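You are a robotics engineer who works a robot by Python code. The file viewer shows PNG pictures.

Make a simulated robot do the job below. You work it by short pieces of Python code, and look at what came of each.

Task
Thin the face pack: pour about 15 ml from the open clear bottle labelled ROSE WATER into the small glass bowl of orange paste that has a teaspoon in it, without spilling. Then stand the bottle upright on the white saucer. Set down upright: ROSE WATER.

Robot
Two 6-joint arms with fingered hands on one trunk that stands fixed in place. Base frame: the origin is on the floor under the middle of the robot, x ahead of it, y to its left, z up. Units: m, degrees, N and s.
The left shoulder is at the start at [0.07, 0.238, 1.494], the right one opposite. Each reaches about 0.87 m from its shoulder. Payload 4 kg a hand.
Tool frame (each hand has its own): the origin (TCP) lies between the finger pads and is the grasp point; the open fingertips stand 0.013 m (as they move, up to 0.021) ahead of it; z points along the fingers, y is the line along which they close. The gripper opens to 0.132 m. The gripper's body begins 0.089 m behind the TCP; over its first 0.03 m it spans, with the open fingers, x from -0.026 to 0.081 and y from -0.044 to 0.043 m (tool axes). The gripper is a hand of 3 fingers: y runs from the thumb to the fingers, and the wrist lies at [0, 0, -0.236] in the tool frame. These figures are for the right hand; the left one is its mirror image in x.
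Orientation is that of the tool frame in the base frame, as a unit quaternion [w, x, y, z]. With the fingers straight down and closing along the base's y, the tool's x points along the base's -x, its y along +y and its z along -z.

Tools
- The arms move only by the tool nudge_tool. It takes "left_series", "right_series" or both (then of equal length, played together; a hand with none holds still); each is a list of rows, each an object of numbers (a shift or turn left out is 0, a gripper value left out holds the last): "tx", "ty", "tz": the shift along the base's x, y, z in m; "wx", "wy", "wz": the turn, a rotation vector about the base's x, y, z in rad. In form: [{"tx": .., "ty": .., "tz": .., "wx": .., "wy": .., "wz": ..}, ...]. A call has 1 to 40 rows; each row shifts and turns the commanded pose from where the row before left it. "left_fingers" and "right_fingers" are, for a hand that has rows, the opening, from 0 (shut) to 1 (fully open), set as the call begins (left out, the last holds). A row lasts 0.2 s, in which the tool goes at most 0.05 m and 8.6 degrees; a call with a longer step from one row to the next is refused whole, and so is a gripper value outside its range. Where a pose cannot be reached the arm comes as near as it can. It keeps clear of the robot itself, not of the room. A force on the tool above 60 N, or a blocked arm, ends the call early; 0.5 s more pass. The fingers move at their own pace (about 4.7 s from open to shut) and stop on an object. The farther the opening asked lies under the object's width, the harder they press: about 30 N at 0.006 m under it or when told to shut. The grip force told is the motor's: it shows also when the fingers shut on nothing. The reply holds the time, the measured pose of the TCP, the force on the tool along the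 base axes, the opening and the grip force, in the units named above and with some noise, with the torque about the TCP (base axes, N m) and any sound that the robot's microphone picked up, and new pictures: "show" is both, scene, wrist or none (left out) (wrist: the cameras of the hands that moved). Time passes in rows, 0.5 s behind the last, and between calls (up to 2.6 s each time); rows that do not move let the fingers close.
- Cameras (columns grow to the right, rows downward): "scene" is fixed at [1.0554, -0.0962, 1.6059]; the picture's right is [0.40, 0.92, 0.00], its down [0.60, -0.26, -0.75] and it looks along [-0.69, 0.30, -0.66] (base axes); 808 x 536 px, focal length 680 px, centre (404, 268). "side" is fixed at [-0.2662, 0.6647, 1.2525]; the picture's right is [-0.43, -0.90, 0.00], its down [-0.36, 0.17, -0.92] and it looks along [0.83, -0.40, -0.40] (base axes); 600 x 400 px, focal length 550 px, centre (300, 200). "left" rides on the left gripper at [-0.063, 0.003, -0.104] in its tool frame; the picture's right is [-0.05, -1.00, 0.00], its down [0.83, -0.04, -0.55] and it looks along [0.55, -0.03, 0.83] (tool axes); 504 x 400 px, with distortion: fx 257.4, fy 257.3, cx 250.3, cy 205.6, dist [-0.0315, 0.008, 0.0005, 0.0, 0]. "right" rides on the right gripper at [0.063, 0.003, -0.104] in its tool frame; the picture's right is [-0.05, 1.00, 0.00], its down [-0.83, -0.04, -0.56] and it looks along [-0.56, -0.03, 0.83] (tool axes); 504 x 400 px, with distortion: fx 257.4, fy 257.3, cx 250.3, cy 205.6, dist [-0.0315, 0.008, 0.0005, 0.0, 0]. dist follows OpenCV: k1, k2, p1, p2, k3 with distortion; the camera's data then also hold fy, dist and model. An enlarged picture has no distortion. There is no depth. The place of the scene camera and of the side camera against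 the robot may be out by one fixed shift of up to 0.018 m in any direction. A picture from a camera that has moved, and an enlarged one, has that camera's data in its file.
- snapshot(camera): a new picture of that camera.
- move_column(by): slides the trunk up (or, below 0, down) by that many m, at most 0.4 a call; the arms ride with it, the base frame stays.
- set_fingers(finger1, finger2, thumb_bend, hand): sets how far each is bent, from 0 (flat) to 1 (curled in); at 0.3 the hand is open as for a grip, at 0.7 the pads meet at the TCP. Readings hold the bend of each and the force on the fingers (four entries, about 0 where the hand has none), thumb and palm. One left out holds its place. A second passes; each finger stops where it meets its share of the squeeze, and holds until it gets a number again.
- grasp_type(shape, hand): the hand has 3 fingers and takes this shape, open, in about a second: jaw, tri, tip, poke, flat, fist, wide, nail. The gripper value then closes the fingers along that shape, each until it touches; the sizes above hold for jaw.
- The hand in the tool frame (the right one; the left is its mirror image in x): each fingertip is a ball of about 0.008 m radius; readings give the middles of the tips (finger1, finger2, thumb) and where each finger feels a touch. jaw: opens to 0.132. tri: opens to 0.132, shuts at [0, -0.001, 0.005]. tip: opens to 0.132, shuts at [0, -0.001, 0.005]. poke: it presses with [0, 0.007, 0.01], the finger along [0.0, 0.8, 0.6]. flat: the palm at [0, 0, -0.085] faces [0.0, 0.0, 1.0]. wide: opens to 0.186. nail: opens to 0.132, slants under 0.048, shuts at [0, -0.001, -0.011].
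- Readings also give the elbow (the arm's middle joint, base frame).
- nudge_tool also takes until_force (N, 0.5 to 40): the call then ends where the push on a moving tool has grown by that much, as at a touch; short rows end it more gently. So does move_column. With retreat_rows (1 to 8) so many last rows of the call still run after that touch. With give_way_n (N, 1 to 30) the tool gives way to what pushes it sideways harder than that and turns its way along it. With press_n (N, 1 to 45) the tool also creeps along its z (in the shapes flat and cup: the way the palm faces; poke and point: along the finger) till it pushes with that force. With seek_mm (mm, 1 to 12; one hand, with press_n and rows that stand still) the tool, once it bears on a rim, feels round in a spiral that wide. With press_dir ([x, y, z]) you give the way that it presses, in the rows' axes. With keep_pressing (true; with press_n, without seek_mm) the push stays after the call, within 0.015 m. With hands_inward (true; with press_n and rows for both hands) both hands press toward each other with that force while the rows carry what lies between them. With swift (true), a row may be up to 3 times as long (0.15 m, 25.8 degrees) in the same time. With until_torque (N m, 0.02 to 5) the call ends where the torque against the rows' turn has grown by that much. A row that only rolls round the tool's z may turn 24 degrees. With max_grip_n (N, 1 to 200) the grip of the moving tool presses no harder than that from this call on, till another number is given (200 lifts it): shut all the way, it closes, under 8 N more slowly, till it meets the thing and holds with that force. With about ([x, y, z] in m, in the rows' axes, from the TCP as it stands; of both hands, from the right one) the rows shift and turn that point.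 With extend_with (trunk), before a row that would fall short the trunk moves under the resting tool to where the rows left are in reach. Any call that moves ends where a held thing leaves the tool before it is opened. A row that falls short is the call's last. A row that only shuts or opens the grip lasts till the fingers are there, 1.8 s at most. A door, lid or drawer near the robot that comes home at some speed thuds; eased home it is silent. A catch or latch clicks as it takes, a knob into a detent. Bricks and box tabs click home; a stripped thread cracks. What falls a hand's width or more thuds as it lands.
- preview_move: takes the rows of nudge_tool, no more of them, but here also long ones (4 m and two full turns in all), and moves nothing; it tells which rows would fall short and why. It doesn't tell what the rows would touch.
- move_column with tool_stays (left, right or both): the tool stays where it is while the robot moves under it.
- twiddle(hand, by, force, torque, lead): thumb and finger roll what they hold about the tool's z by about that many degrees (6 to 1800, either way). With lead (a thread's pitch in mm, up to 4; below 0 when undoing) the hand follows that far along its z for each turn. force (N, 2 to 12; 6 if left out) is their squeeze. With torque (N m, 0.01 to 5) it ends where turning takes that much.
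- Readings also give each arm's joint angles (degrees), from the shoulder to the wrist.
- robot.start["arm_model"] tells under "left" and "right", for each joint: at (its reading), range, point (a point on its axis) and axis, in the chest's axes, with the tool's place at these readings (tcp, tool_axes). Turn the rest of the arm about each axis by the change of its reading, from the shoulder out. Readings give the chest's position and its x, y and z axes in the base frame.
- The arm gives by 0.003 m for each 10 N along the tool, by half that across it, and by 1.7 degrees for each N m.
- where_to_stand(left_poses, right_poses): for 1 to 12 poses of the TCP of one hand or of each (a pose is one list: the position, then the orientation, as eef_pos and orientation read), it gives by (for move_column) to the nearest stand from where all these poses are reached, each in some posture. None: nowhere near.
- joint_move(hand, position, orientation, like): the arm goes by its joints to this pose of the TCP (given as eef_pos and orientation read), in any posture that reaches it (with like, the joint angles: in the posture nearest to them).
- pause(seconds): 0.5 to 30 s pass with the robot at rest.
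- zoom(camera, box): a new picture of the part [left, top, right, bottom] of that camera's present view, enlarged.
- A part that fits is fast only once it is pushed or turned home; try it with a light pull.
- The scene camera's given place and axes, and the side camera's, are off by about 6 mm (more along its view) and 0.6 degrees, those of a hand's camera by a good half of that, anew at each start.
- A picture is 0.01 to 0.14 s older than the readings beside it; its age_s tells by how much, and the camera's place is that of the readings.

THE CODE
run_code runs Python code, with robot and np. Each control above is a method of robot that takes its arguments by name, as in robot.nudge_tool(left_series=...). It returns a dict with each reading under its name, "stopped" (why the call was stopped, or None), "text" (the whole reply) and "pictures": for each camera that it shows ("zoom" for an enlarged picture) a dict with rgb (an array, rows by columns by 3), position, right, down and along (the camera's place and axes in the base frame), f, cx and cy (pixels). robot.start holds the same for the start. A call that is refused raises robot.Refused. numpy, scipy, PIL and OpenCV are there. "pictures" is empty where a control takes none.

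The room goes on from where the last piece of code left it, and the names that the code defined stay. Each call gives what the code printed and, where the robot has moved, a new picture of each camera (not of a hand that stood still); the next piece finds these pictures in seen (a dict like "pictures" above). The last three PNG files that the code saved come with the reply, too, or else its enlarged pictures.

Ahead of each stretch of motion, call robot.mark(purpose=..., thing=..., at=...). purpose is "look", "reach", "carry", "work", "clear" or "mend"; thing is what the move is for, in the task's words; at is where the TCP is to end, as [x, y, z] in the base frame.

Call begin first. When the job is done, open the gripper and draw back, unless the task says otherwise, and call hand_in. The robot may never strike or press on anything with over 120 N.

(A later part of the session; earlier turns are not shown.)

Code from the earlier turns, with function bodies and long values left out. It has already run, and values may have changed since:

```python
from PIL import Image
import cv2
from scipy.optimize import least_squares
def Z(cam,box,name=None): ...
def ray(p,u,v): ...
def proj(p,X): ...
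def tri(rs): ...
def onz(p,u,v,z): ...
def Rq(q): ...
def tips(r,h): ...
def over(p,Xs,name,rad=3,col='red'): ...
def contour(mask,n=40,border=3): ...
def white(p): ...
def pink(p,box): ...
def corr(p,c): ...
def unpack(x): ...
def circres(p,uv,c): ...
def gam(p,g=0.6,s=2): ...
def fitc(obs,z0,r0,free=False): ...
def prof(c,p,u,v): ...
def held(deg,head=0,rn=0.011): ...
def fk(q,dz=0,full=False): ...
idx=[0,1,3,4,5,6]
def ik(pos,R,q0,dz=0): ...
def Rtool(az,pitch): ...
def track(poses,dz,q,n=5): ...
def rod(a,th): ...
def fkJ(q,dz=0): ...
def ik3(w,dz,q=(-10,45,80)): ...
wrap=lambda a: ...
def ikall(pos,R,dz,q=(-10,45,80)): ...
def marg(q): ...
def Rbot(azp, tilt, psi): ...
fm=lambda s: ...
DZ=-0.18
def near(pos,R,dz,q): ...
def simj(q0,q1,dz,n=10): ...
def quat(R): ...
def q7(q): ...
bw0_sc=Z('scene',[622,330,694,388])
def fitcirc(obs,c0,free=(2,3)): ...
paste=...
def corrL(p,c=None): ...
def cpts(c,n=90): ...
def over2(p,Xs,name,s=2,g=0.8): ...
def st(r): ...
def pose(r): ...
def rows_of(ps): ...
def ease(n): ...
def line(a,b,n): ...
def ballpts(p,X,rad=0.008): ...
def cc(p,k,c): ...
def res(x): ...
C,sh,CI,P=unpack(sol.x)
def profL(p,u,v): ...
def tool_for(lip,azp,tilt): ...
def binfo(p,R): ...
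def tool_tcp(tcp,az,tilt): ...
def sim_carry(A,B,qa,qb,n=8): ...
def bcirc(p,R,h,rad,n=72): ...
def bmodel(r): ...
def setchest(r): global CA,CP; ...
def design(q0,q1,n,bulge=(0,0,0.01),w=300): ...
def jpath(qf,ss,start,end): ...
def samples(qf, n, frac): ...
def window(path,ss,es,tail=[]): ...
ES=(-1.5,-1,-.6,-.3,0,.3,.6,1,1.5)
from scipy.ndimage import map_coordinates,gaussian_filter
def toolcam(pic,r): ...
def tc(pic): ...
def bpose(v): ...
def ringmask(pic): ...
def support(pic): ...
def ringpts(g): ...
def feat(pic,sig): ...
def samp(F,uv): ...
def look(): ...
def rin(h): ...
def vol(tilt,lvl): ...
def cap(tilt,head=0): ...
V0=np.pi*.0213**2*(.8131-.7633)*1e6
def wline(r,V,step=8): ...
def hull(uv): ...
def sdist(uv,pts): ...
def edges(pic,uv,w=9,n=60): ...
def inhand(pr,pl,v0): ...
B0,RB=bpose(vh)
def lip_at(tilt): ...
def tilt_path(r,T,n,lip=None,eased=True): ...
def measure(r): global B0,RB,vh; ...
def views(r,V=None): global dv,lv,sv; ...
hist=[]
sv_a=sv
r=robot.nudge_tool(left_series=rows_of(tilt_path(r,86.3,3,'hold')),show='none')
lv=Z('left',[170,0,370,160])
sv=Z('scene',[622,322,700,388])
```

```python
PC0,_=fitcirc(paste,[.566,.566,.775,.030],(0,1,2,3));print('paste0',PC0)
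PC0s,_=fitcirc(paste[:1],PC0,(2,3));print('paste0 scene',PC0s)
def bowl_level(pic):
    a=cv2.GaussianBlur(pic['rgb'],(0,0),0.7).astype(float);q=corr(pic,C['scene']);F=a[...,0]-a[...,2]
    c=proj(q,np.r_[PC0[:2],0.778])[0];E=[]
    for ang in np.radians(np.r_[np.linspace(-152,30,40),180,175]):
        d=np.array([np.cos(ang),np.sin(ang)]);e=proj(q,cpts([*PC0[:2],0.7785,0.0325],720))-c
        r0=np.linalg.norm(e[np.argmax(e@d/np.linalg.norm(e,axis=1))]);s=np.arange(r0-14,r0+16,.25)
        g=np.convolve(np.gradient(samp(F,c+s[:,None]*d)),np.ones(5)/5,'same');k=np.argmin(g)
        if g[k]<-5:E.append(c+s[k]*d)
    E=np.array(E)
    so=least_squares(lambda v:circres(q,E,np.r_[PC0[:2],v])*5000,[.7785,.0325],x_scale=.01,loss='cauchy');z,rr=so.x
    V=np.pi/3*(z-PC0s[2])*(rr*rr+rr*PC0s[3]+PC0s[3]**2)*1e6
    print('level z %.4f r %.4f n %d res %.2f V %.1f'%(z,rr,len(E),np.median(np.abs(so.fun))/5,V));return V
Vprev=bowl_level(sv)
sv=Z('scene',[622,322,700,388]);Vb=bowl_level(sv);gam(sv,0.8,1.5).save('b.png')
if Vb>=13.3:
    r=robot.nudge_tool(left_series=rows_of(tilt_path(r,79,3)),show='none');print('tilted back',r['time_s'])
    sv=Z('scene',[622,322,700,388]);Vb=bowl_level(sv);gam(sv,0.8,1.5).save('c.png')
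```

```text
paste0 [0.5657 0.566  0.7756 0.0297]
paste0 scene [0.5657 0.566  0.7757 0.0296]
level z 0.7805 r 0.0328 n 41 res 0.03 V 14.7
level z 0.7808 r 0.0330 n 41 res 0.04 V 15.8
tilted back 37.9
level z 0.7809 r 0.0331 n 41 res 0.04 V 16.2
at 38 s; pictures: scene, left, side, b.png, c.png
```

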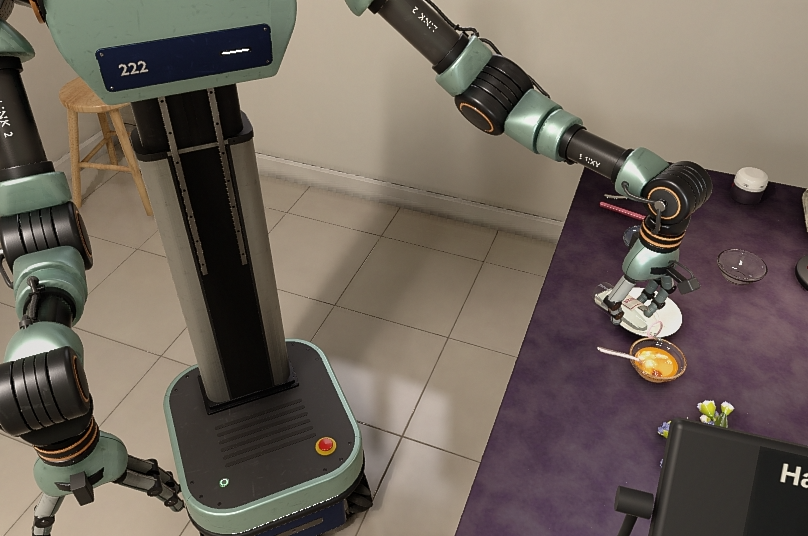

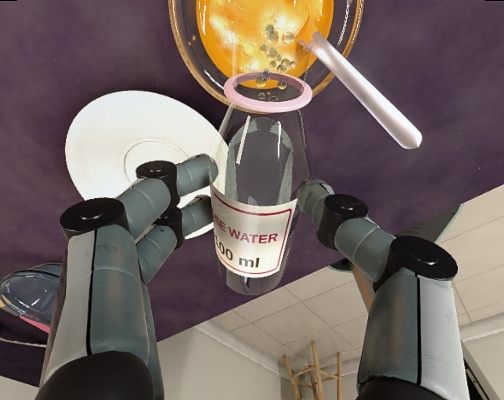

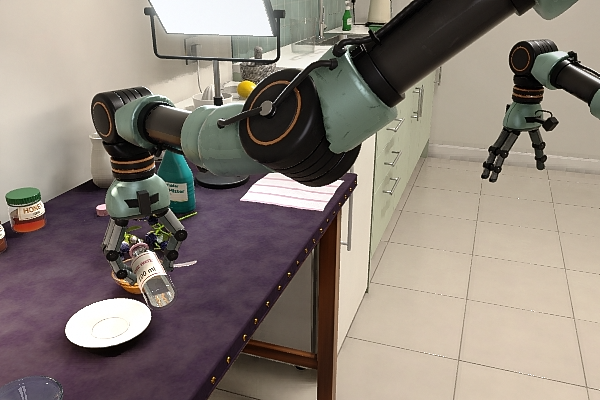

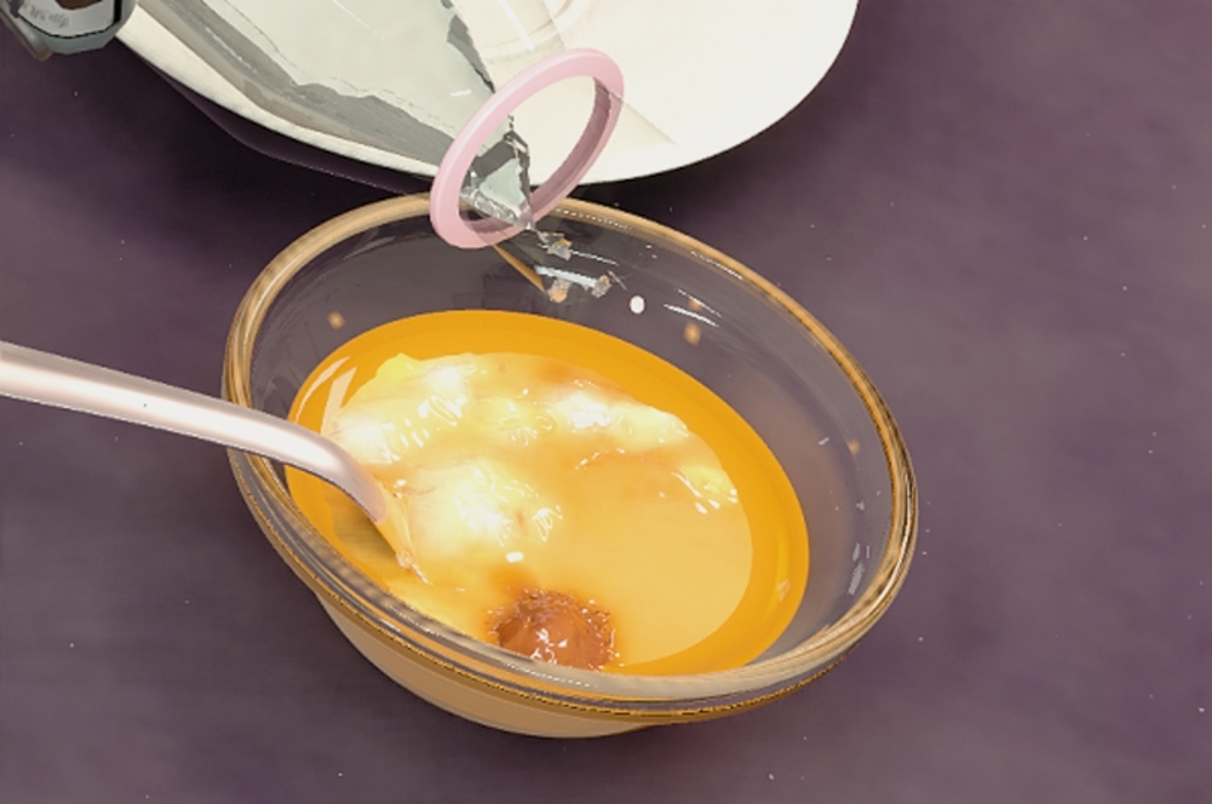

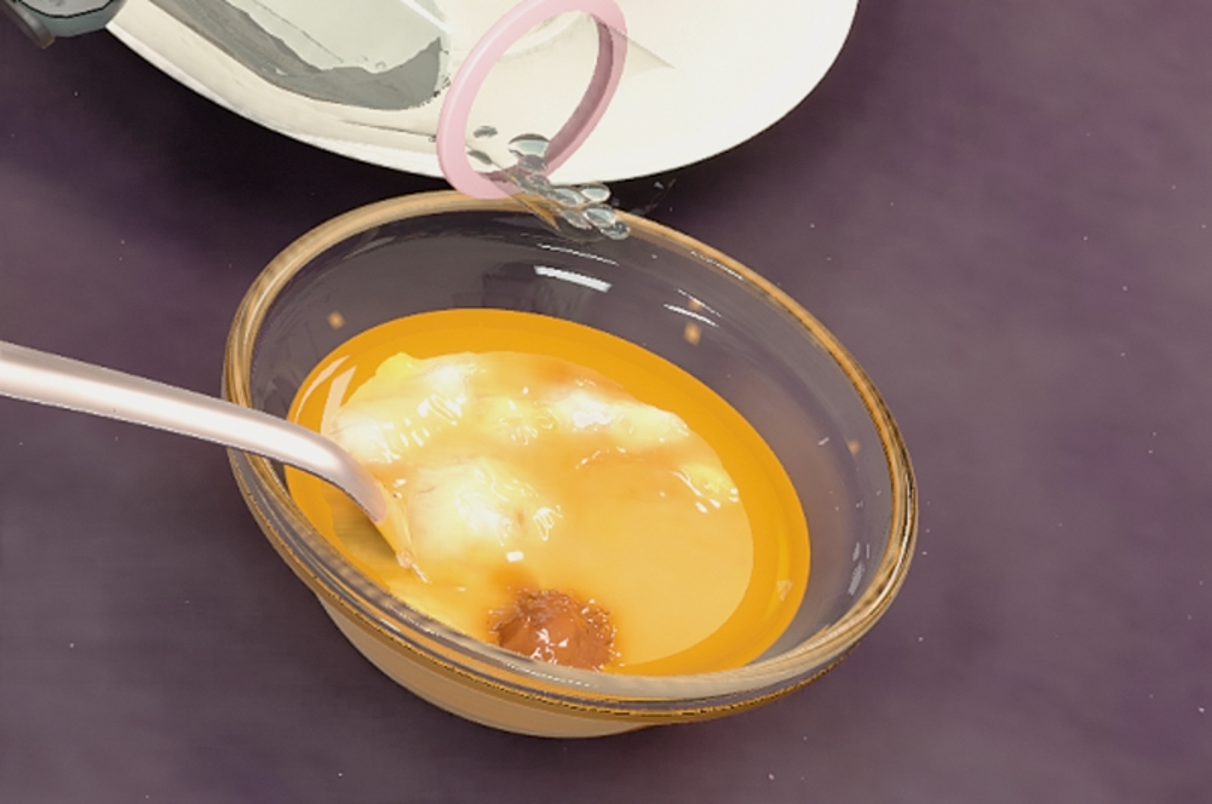

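```python
b=measure(r)
lv=Z('left',[180,0,345,180]);over2(corrL(lv),wline(r,V0-15),'a.png')
dv=Z('side',[103,240,190,310]);gam(dv,0.8,2).save('b.png')
sv2=Z('scene',[622,330,694,388]);bowl_level(sv2)
Image.fromarray(np.concatenate([bw0_sc['rgb'],sv2['rgb']],0)).save('c.png')
```

```text
in hand: pitch 13.56 side 0.09 shift [ 0.0006  0.0005 -0.0026] rot [ 0.26 -3.16 -0.2 ] ring res 0.26 (56) lab res 0.69
t 37.9 {'tilt': np.float64(78.98), 'az': np.float64(4.5), 'lip': array([0.5606, 0.5633, 0.8288]), 'heel': array([0.4287, 0.553 , 0.7917])} cap 95.5
level z 0.7809 r 0.0330 n 41 res 0.03 V 16.2
at 39 s; pictures: a.png, b.png, c.png
```

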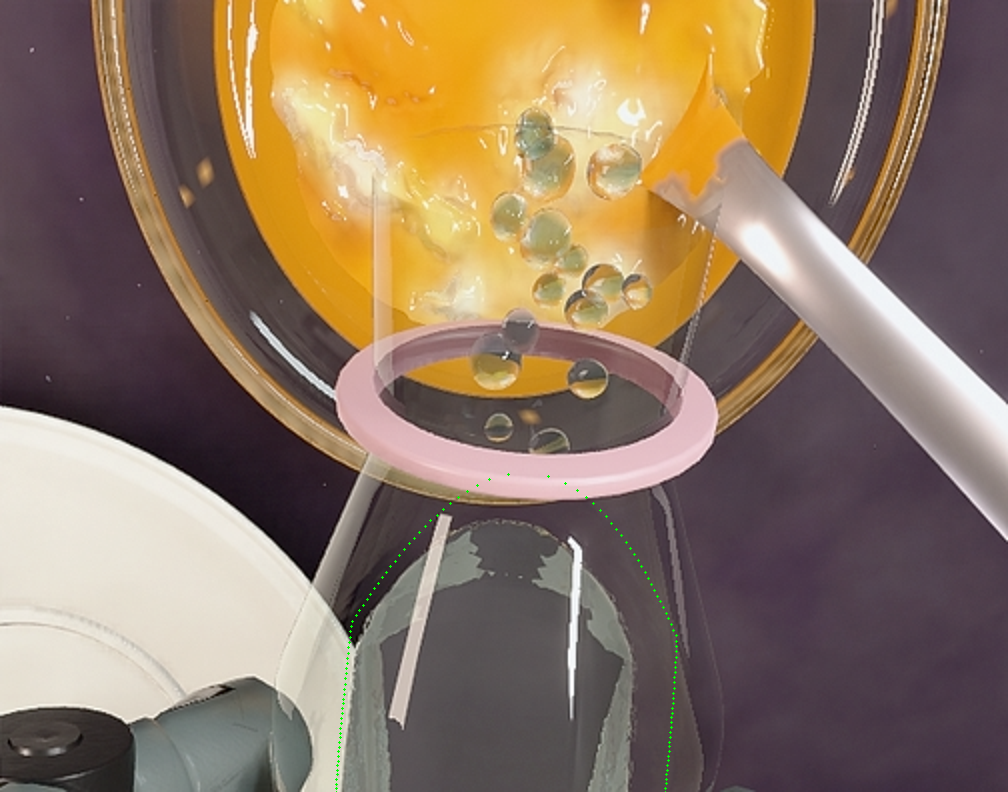

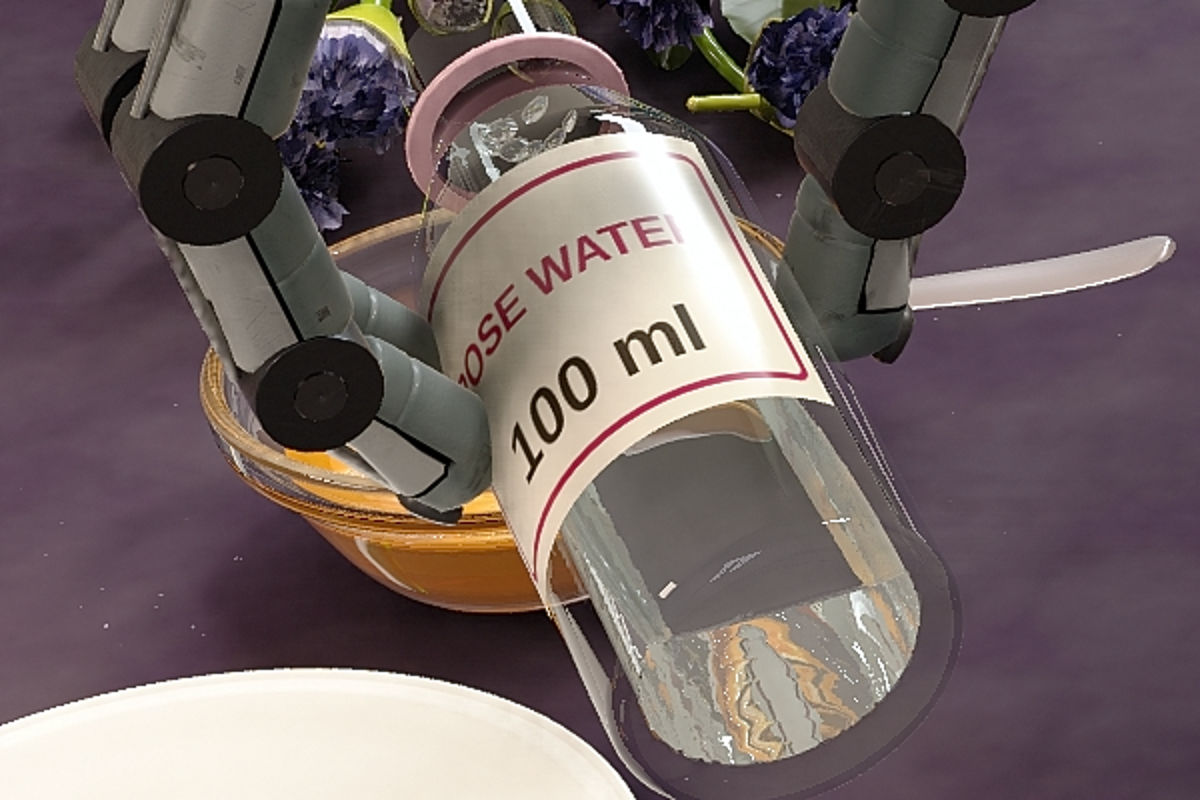

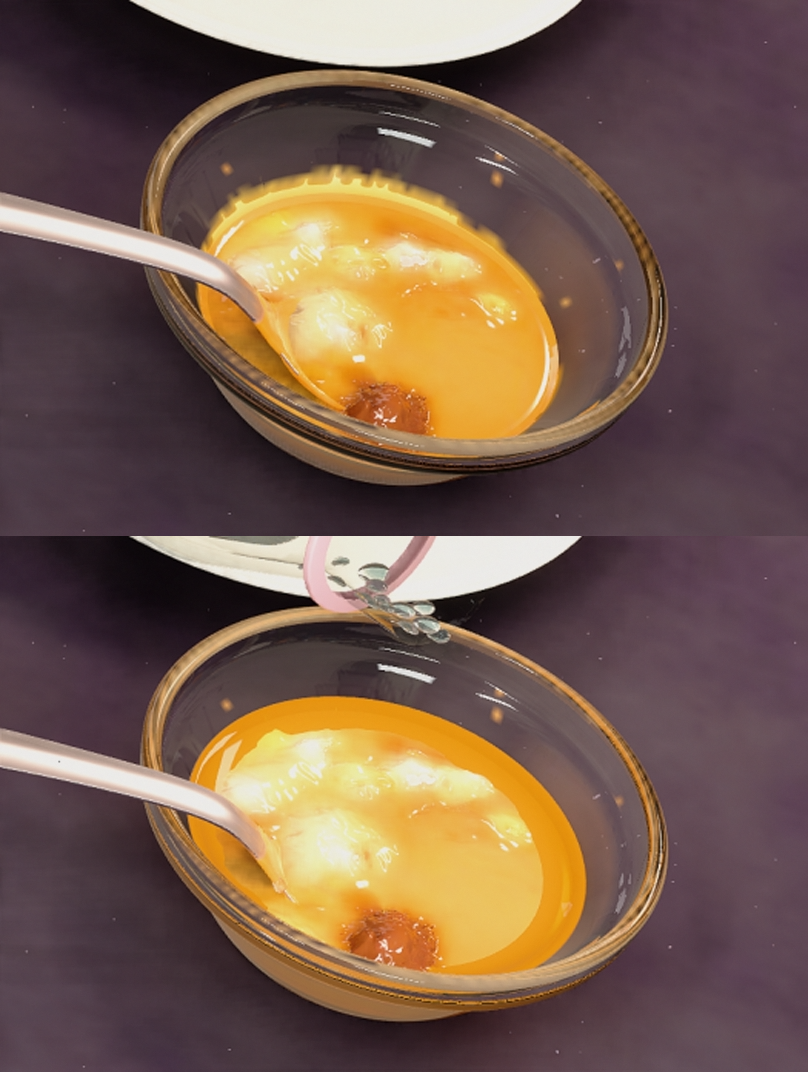

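```python
def lumps(pic,ref=None,z0=0.7752):
    ref=bw0_sc if ref is None else ref
    q0=corr(ref,C['scene']);q1=corr(pic,C['scene'])
    gx,gy=np.meshgrid(np.linspace(-.024,.024,140),np.linspace(-.024,.024,140));m=np.hypot(gx,gy)<0.022
    XY=np.stack([gx[m],gy[m]],1);X=np.c_[XY+PC0[:2],np.full(len(XY),z0)];uv=proj(corr(bw0_sc,C['scene']),X)
    keep=(uv[:,0]>240+ (uv[:,1]-260)*0.62+22)&(uv[:,1]<420)&(uv[:,1]>228);XY=XY[keep];X=X[keep]
    best=None
    for dz in(0.002,0.0035,0.005):
        v=np.array([dz,1+dz*22])
        for s in(5,2.5,1.2):
            ft=lambda p:(lambda g:gaussian_filter(g,s*p['f']/6287)-gaussian_filter(g,4*s*p['f']/6287))(p['rgb'][...,1].astype(float)+p['rgb'][...,2])
            a=samp(ft(ref),proj(q0,X));a/=a.std();F=ft(pic)
            def f(v):
                b=samp(F,proj(q1,np.c_[XY*v[1]+PC0[:2],np.full(len(XY),z0+v[0])]));return b/b.std()-a
            so=least_squares(f,v,x_scale=[.001,.02]);v=so.x
        if best is None or so.cost<best.cost: best=so
    dz,k=best.x;r0=0.0293
    V=np.pi/3*dz*r0*r0*(1+k+k*k)*1e6;print('rise %.2f mm scale %.3f res %.2f V %.1f'%(dz*1000,k,best.fun.std(),V));return V
for pic in [h[2] for h in hist[-3:]]+[sv,sv2]: lumps(pic)
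dz1=Z('side',[105,262,155,298]);gam(dz1,0.8,2).save('a.png')
z3_=Z('scene',[655,345,685,380]);gam(z3_,1,1.5).save('b.png')
```

```text
rise 0.05 mm scale 1.001 res 0.28 V 0.1
rise -0.25 mm scale 0.996 res 0.99 V -0.7
rise 2.88 mm scale 1.064 res 0.43 V 8.3
rise 3.37 mm scale 1.074 res 0.38 V 9.8
rise 3.31 mm scale 1.073 res 0.38 V 9.6
at 39 s; pictures: a.png, b.png
```

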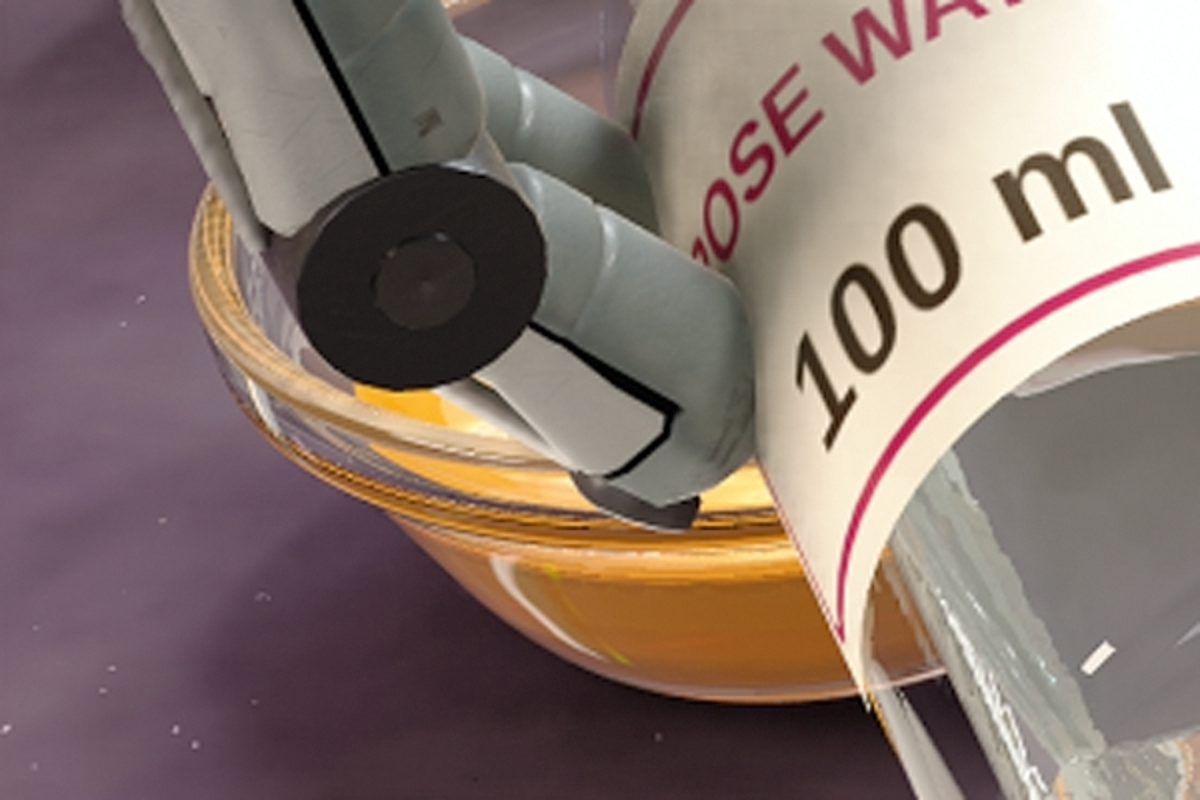

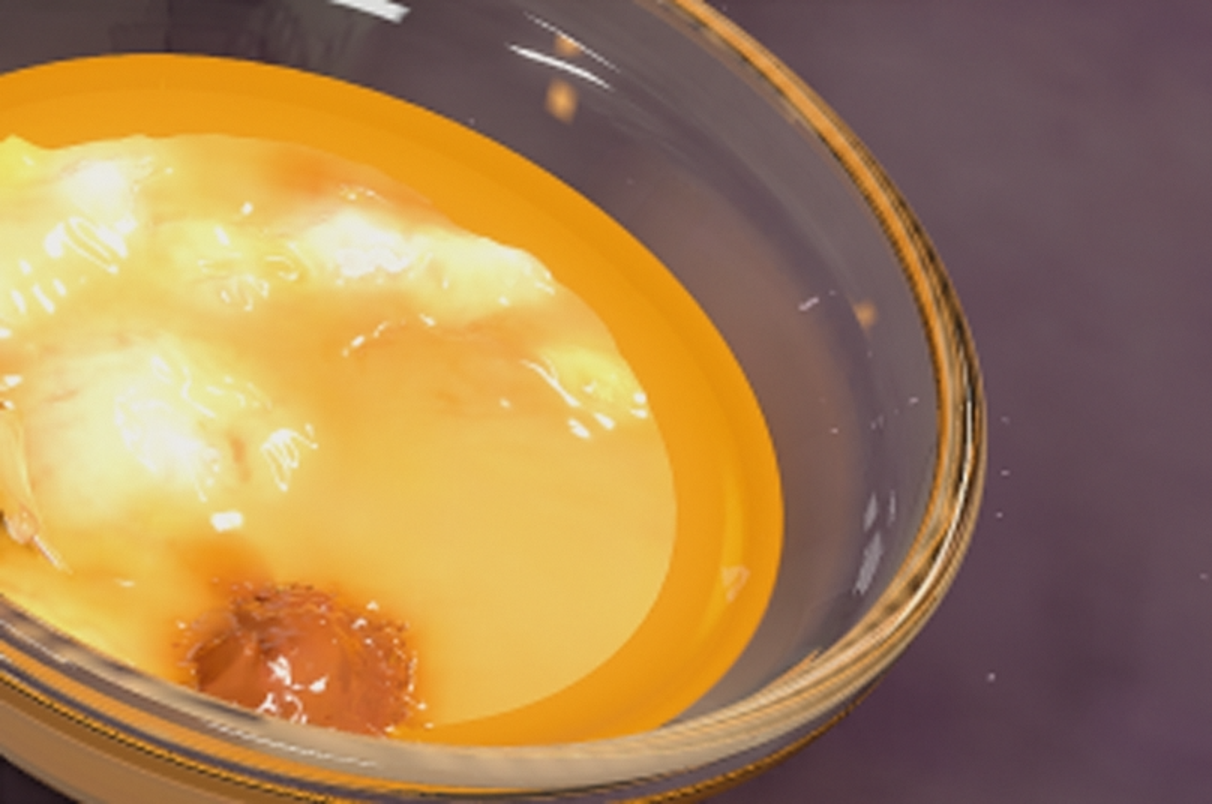

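```python
path=tilt_path(r,b['tilt']+8.25,7)
robot.mark(purpose='work',thing='pour ROSE WATER into the small glass bowl of orange paste',at=[float(v) for v in path[-1][0]])
r=robot.nudge_tool(left_series=rows_of(path),show='none');print(r['stopped'],binfo(*pose(r)))
last=None
for k in range(16):
    sv=Z('scene',[622,322,700,388]);V=lumps(sv);print('  t',r['time_s'])
    if k==1: gam(sv,0.8,1.5).save('a.png')
    step=0 if last is None else max(V-last,0);last=V
    if V+0.9*step>=14.6: break
    r=robot.pause(seconds=0.5)
r=robot.nudge_tool(left_series=rows_of(tilt_path(r,78,4)),show='none');print('tilted back',r['time_s'])
sv=Z('scene',[622,322,700,388]);V=lumps(sv);gam(sv,0.8,1.5).save('b.png')
b=measure(r)
lv=Z('left',[180,0,345,180]);gam(lv,0.9,2).save('c.png')
```

```text
None {'tilt': np.float64(87.14), 'az': np.float64(4.5), 'lip': array([0.5633, 0.5687, 0.8204]), 'heel': array([0.4274, 0.5579, 0.8025])}
rise 3.38 mm scale 1.074 res 0.46 V 9.8
  t 40.3
rise 3.57 mm scale 1.078 res 0.40 V 10.4
  t 41.9
rise 3.57 mm scale 1.078 res 0.40 V 10.4
  t 42.4
rise 3.57 mm scale 1.079 res 0.40 V 10.4
  t 42.9
rise 3.57 mm scale 1.078 res 0.40 V 10.4
  t 43.4
rise 3.57 mm scale 1.078 res 0.40 V 10.4
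  t 43.9
rise 3.57 mm scale 1.078 res 0.40 V 10.4
  t 44.4
rise 3.57 mm scale 1.079 res 0.40 V 10.4
  t 45.0
rise 3.57 mm scale 1.078 res 0.40 V 10.4
  t 45.5
rise 3.57 mm scale 1.078 res 0.40 V 10.4
  t 46.0
rise 3.57 mm scale 1.078 res 0.40 V 10.4
  t 46.5
rise 3.57 mm scale 1.078 res 0.40 V 10.4
  t 47.0
rise 3.57 mm scale 1.078 res 0.40 V 10.4
  t 47.5
rise 3.57 mm scale 1.078 res 0.40 V 10.4
  t 48.0
rise 3.57 mm scale 1.078 res 0.40 V 10.4
  t 48.5
rise 3.57 mm scale 1.078 res 0.40 V 10.4
  t 49.0
tilted back 50.6
rise 3.57 mm scale 1.078 res 0.39 V 10.4
in hand: pitch 13.50 side 0.10 shift [ 0.0006  0.0005 -0.0025] rot [ 0.21 -3.1  -0.22] ring res 0.32 (49) lab res 0.67
t 50.6 {'tilt': np.float64(78.24), 'az': np.float64(4.4), 'lip': array([0.5635, 0.5647, 0.8287]), 'heel': array([0.432 , 0.5546, 0.7899])} cap 100.0
at 51 s; pictures: scene, side, a.png, b.png, c.png
```

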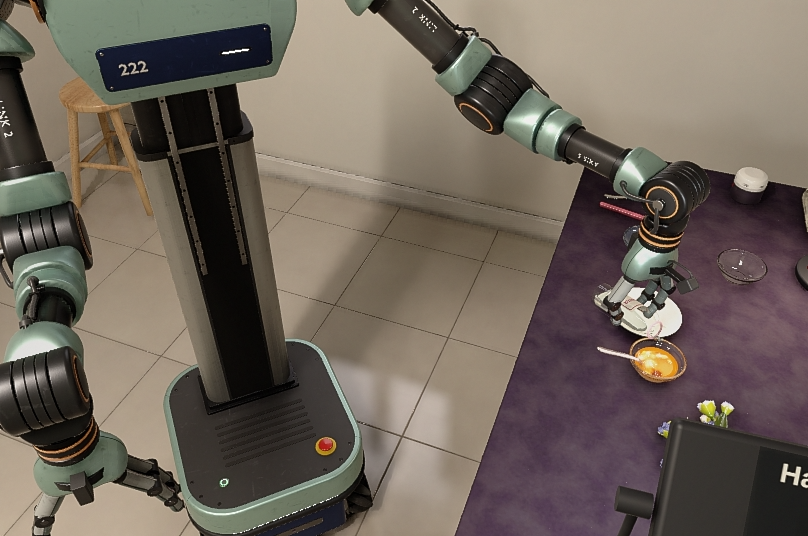

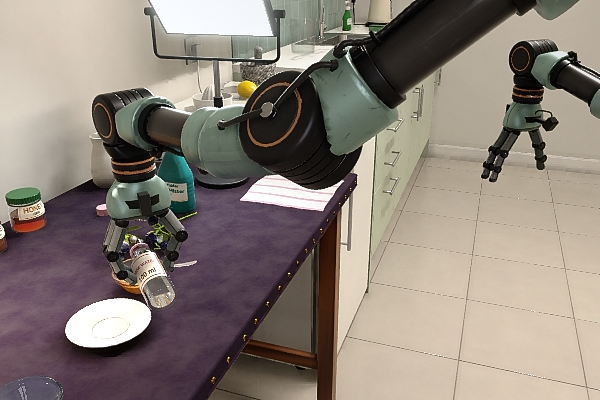

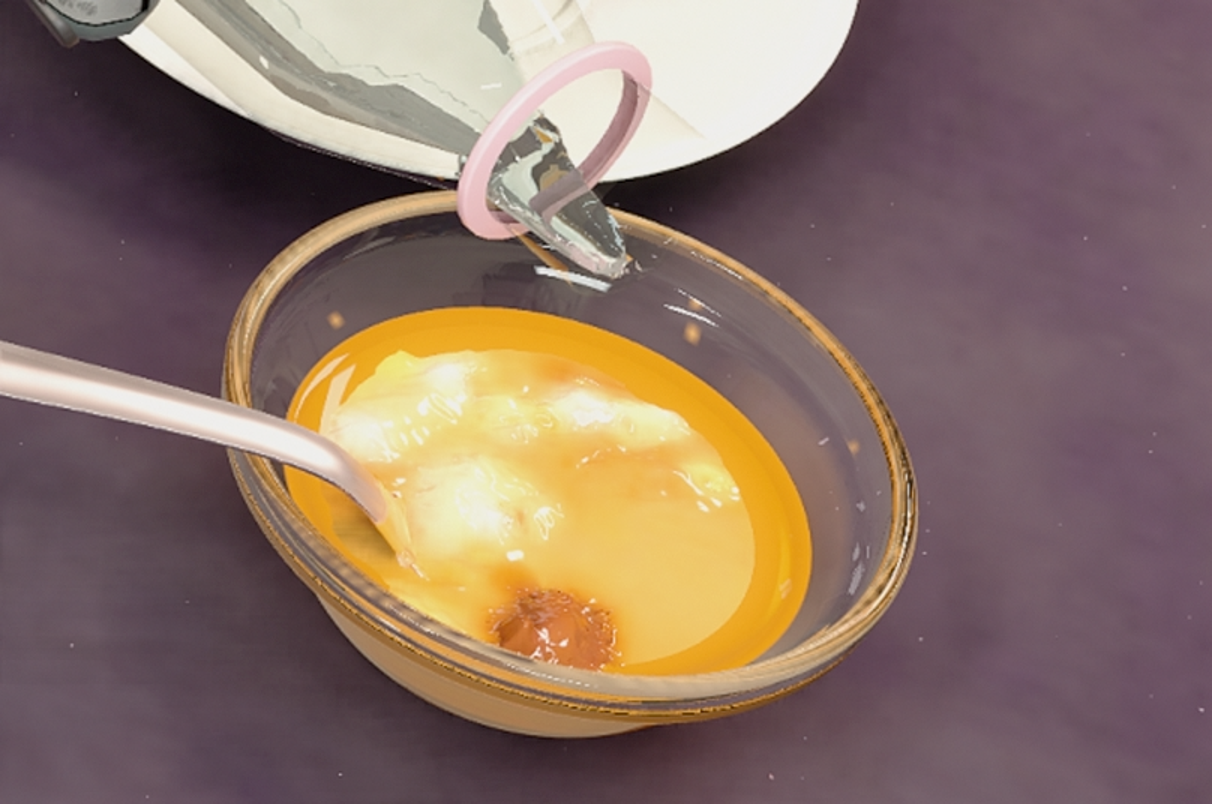

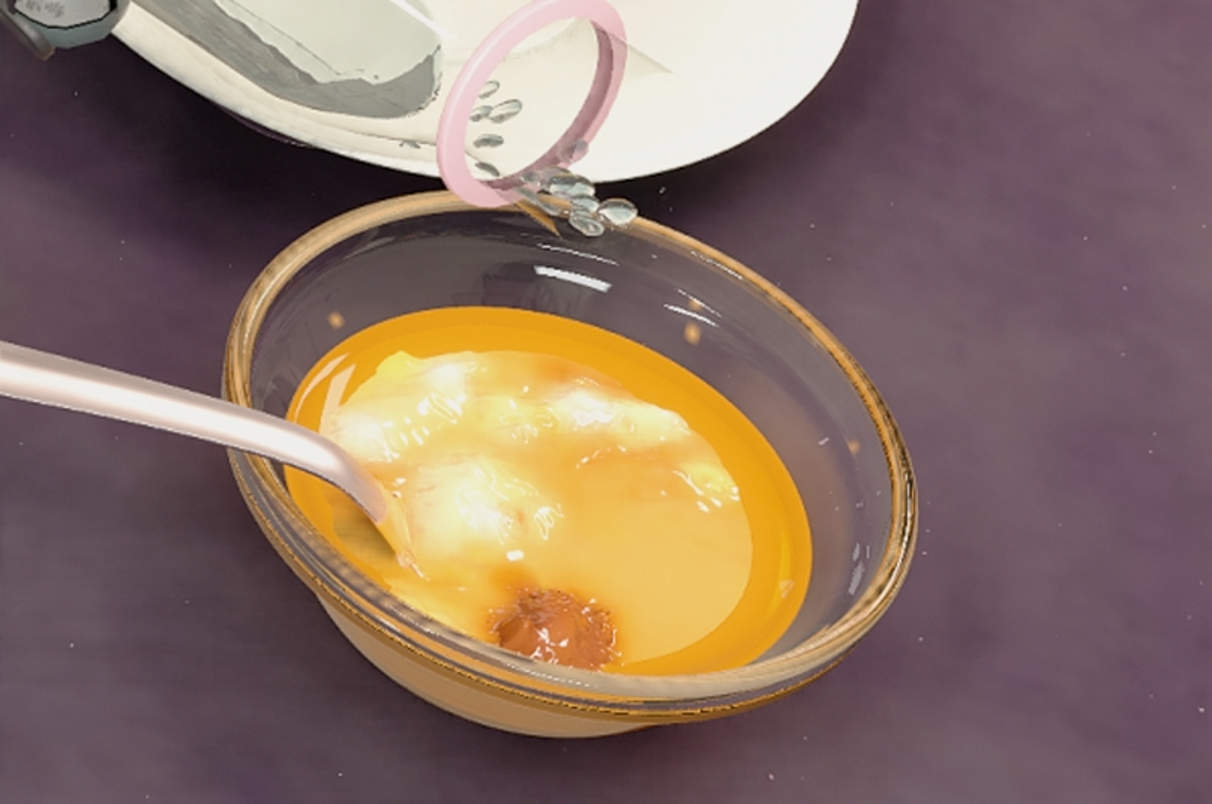

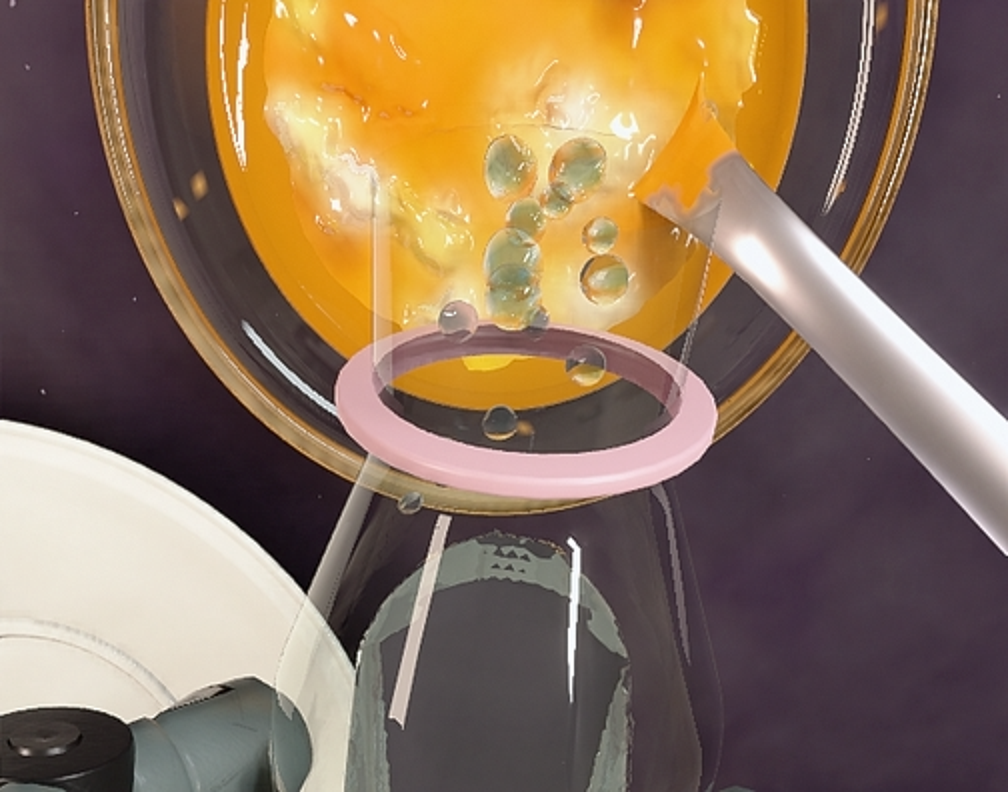

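```python
def seq(path,deltas):
    out=list(path)
    for d in deltas:
        p,R=out[-1];bb=binfo(p,R);a=(R@RB)[:,2];ax=np.cross([0,0,1],a);ax/=np.linalg.norm(ax);Rr=rod(ax,np.radians(d));out.append((bb['lip']+Rr@(p-bb['lip']),Rr@R))
    return out
path=seq(tilt_path(r,88.1,9),[0.1,-0.3,-0.5,-0.4])
robot.mark(purpose='work',thing='pour ROSE WATER into the small glass bowl of orange paste',at=[float(v) for v in path[-1][0]])
r=robot.nudge_tool(left_series=rows_of(path),show='none');print(r['stopped'],binfo(*pose(r)))
last=None;done=False
for k in range(6):
    sv=Z('scene',[622,322,700,388]);V=lumps(sv);print('  t',r['time_s'])
    if k==0: gam(sv,0.8,1.5).save('a.png')
    if V>=14.4: done=True;break
    if last is not None and V-last<0.1: break
    last=V;r=robot.pause(seconds=0.5)
if done:
    r=robot.nudge_tool(left_series=rows_of(tilt_path(r,76,5)),show='none');print('tilted back',r['time_s'])
    sv=Z('scene',[622,322,700,388]);V=lumps(sv)
gam(sv,0.8,1.5).save('b.png')
b=measure(r)
lv=Z('left',[180,0,345,180]);gam(lv,0.9,2).save('c.png')
```

```text
None {'tilt': np.float64(87.09), 'az': np.float64(4.5), 'lip': array([0.5604, 0.5663, 0.8181]), 'heel': array([0.4245, 0.5557, 0.8001])}
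rise 4.62 mm scale 1.101 res 0.59 V 13.8
  t 54.3
rise 4.94 mm scale 1.109 res 0.45 V 14.8
  t 57.0
tilted back 58.5
rise 4.94 mm scale 1.109 res 0.45 V 14.8
in hand: pitch 13.49 side 0.10 shift [ 0.0006  0.0005 -0.0025] rot [ 0.18 -3.09 -0.23] ring res 0.45 (49) lab res 0.66
t 58.5 {'tilt': np.float64(76.19), 'az': np.float64(4.2), 'lip': array([0.5614, 0.5647, 0.8365]), 'heel': array([0.4314, 0.5551, 0.793 ])} cap 111.2
at 59 s; pictures: scene, left, side, a.png, b.png, c.png
```

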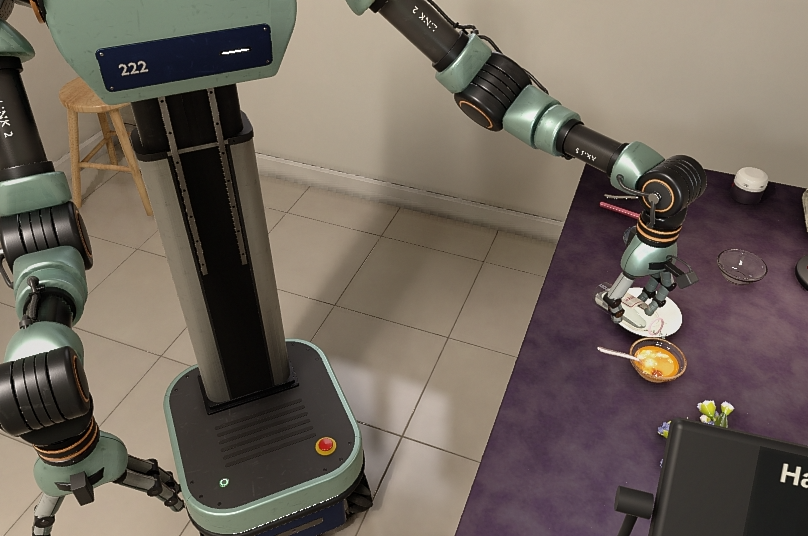

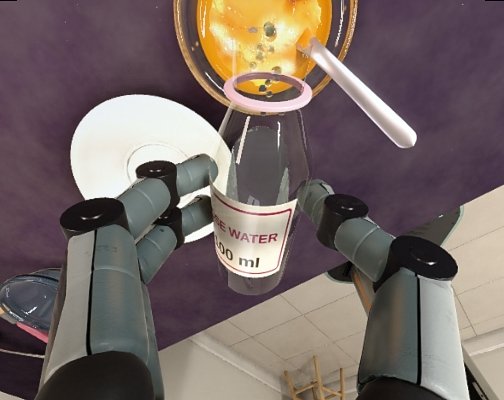

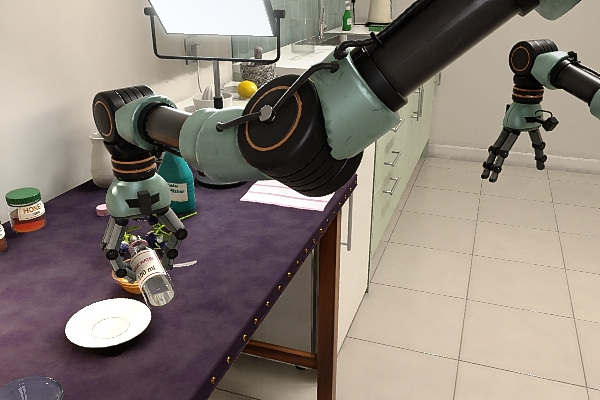

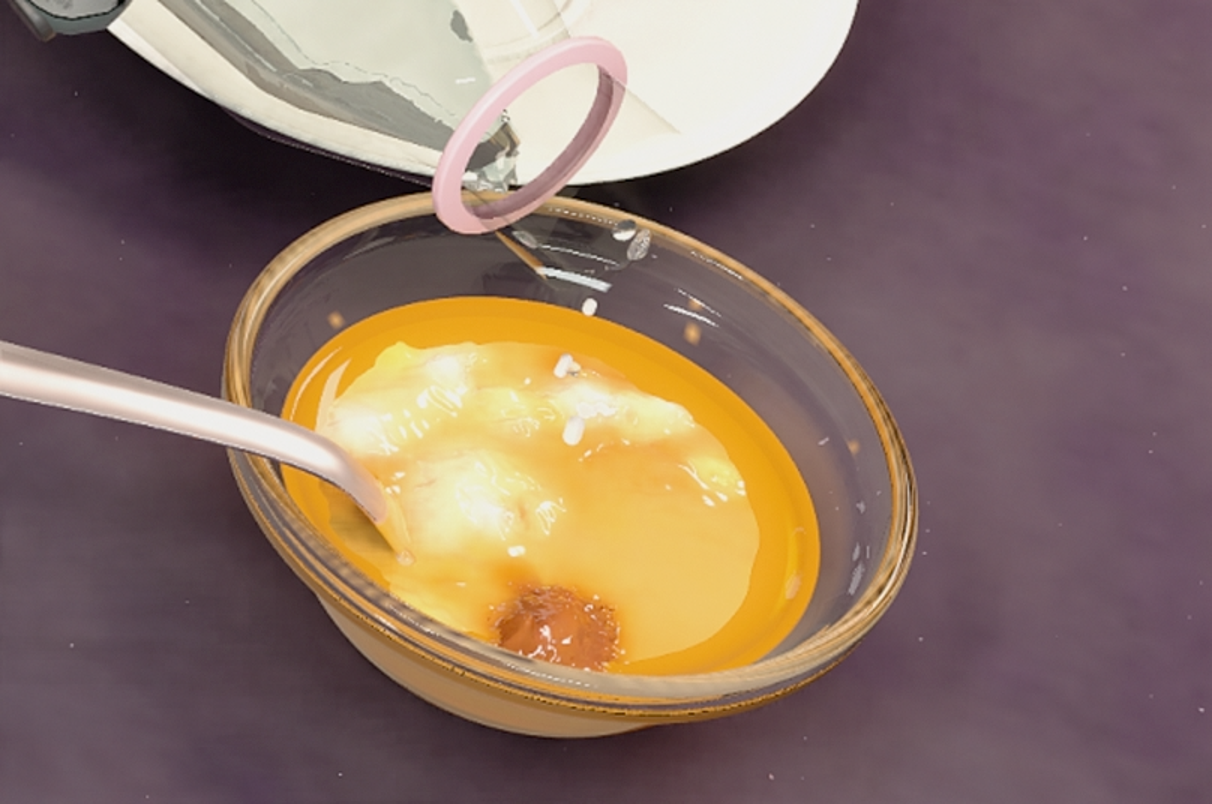

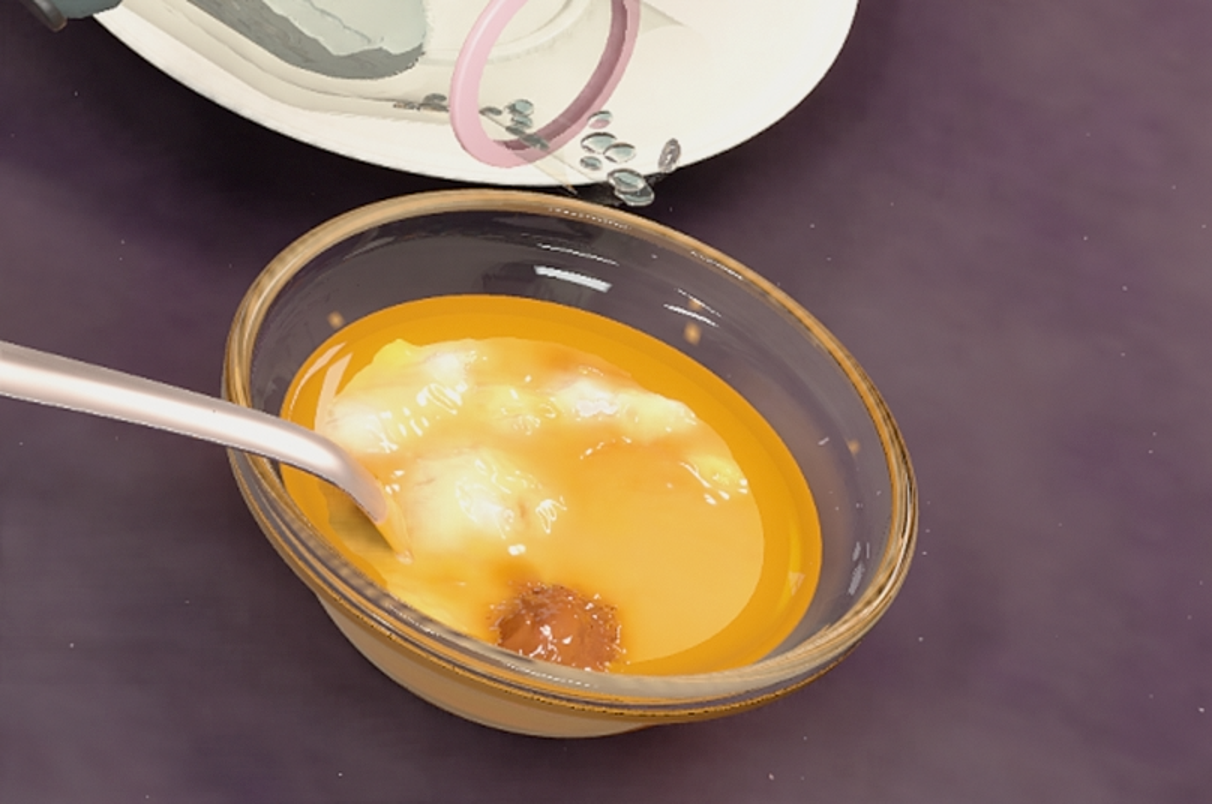

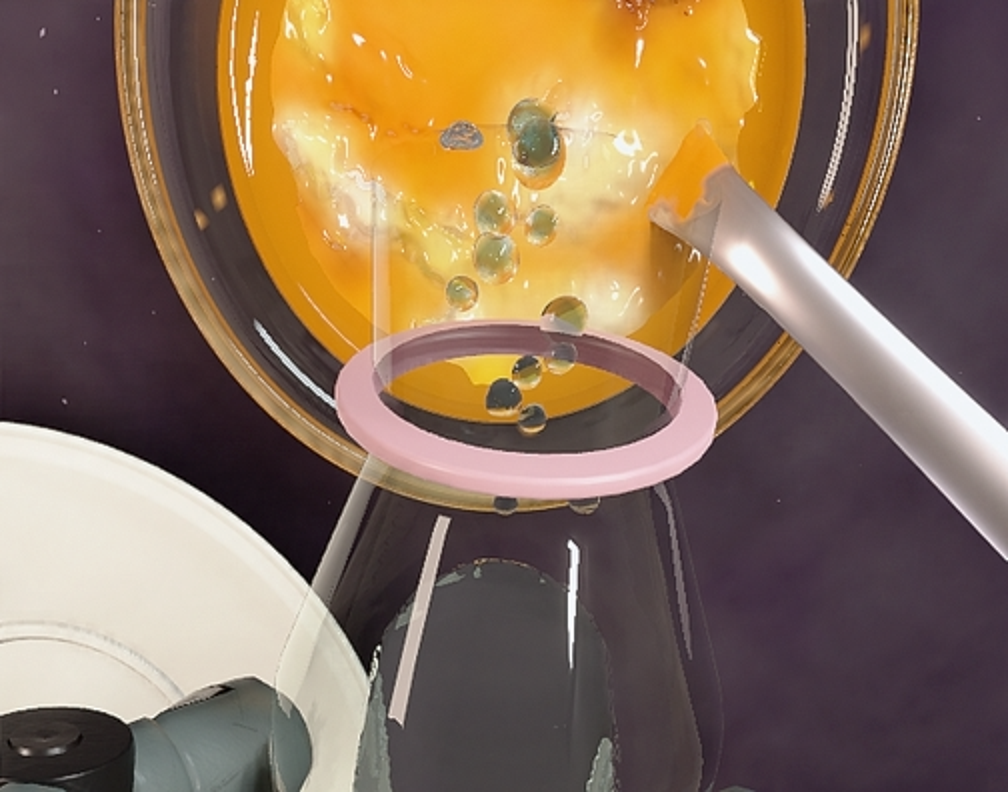

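```python
setchest(r);p,R=pose(r);qn=np.array(r['left_joint angles'])[idx]
WELL=np.array([0.4621,0.6297,0.7649]);AZS=25
def tool_base(bot,az):
    Rt=Rbot(az,0,0)@RB.T;return np.array(bot)-Rt@B0,Rt
E=tool_base(WELL+[0,0,0.022],AZS);qe=near(*E,DZ,np.array([-20,45,70,-110,-30,-110]))
print(qn,qe,near(*tool_base(WELL,AZS),DZ,qe))
qf=design(qn,qe,0,bulge=(0,0,0.032),w=500)
for s in np.linspace(0,1,13):
    p_,R_=fkJ(qf(s),DZ)[:2];bb=binfo(p_,R_);print(qf(s).round(),p_.round(3),bb['tilt'],bb['az'],bb['heel'],bb['lip'])
ss=samples(qf,24,0);path=jpath(qf,ss,(p,R),E)
print(window(path,ss,(-2,)+ES+(2,),[tool_base(WELL,AZS)]))
```

```text
[  23.8   39.7   59.4 -143.7   89.  -104.9] [ -24.7689   45.3635   78.1848  -90.9944  -23.6319 -122.9235] [ -21.209    41.6322   72.511  -102.8173  -22.5837 -114.6711]
[  24.   40.   59. -144.   89. -105.] [0.492 0.559 0.839] 76.06 4.3 [0.4297 0.5538 0.7955] [0.5596 0.5636 0.8393]
[  18.   44.   65. -136.   83. -106.] [0.491 0.57  0.846] 69.99 2.3 [0.4344 0.5677 0.7966] [0.5592 0.5728 0.8539]
[  12.   49.   69. -128.   77. -107.] [0.491 0.577 0.856] 64.46 0.1 [0.439  0.5762 0.8013] [0.5578 0.5765 0.8703]
[   6.   53.   73. -121.   70. -107.] [0.49  0.58  0.865] 59.48 -2.1 [0.443  0.5816 0.8064] [0.5553 0.5775 0.8855]
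[   1.   57.   76. -114.   63. -108.] [0.489 0.583 0.873] 54.82 -4.0 [0.4472 0.5859 0.81  ] [0.5525 0.5786 0.898 ]
[  -5.   61.   78. -109.   55. -109.] [0.49  0.588 0.877] 50.11 -5.4 [0.4531 0.5906 0.8111] [0.5506 0.5814 0.9075]
[ -10.   63.   79. -104.   45. -111.] [0.493 0.593 0.878] 44.92 -6.4 [0.4618 0.596  0.8096] [0.5501 0.5862 0.9145]
[ -14.   65.   80. -101.   35. -112.] [0.497 0.599 0.878] 38.92 -6.7 [0.4733 0.6018 0.8061] [0.5502 0.5928 0.9196]
[ -18.   64.   80.  -98.   24. -114.] [0.501 0.606 0.876] 31.94 -6.3 [0.4862 0.6074 0.8015] [0.5488 0.6005 0.9237]
[ -21.   61.   79.  -96.   13. -116.] [0.502 0.612 0.872] 24.09 -4.9 [0.4974 0.6127 0.7971] [0.543  0.6088 0.9267]
[ -23.   57.   79.  -94.    1. -118.] [0.497 0.618 0.869] 15.73 -2.0 [0.5035 0.6182 0.7934] [0.5299 0.6172 0.9283]
[ -24.   52.   79.  -92.  -11. -120.] [0.483 0.624 0.864] 7.47 2.6 [0.5005 0.6248 0.7903] [0.5072 0.6252 0.9276]
[ -25.   45.   78.  -91.  -24. -123.] [0.458 0.628 0.857] 0.0 3.3 [0.4849 0.6311 0.7869] [0.4738 0.6304 0.9239]
 -2:1 -1.5:ok -1:ok -0.6:ok -0.3:ok 0:ok 0.3:ok 0.6:1 1:ok 1.5:6 2:6
at 59 s; pictures: scene, side
```

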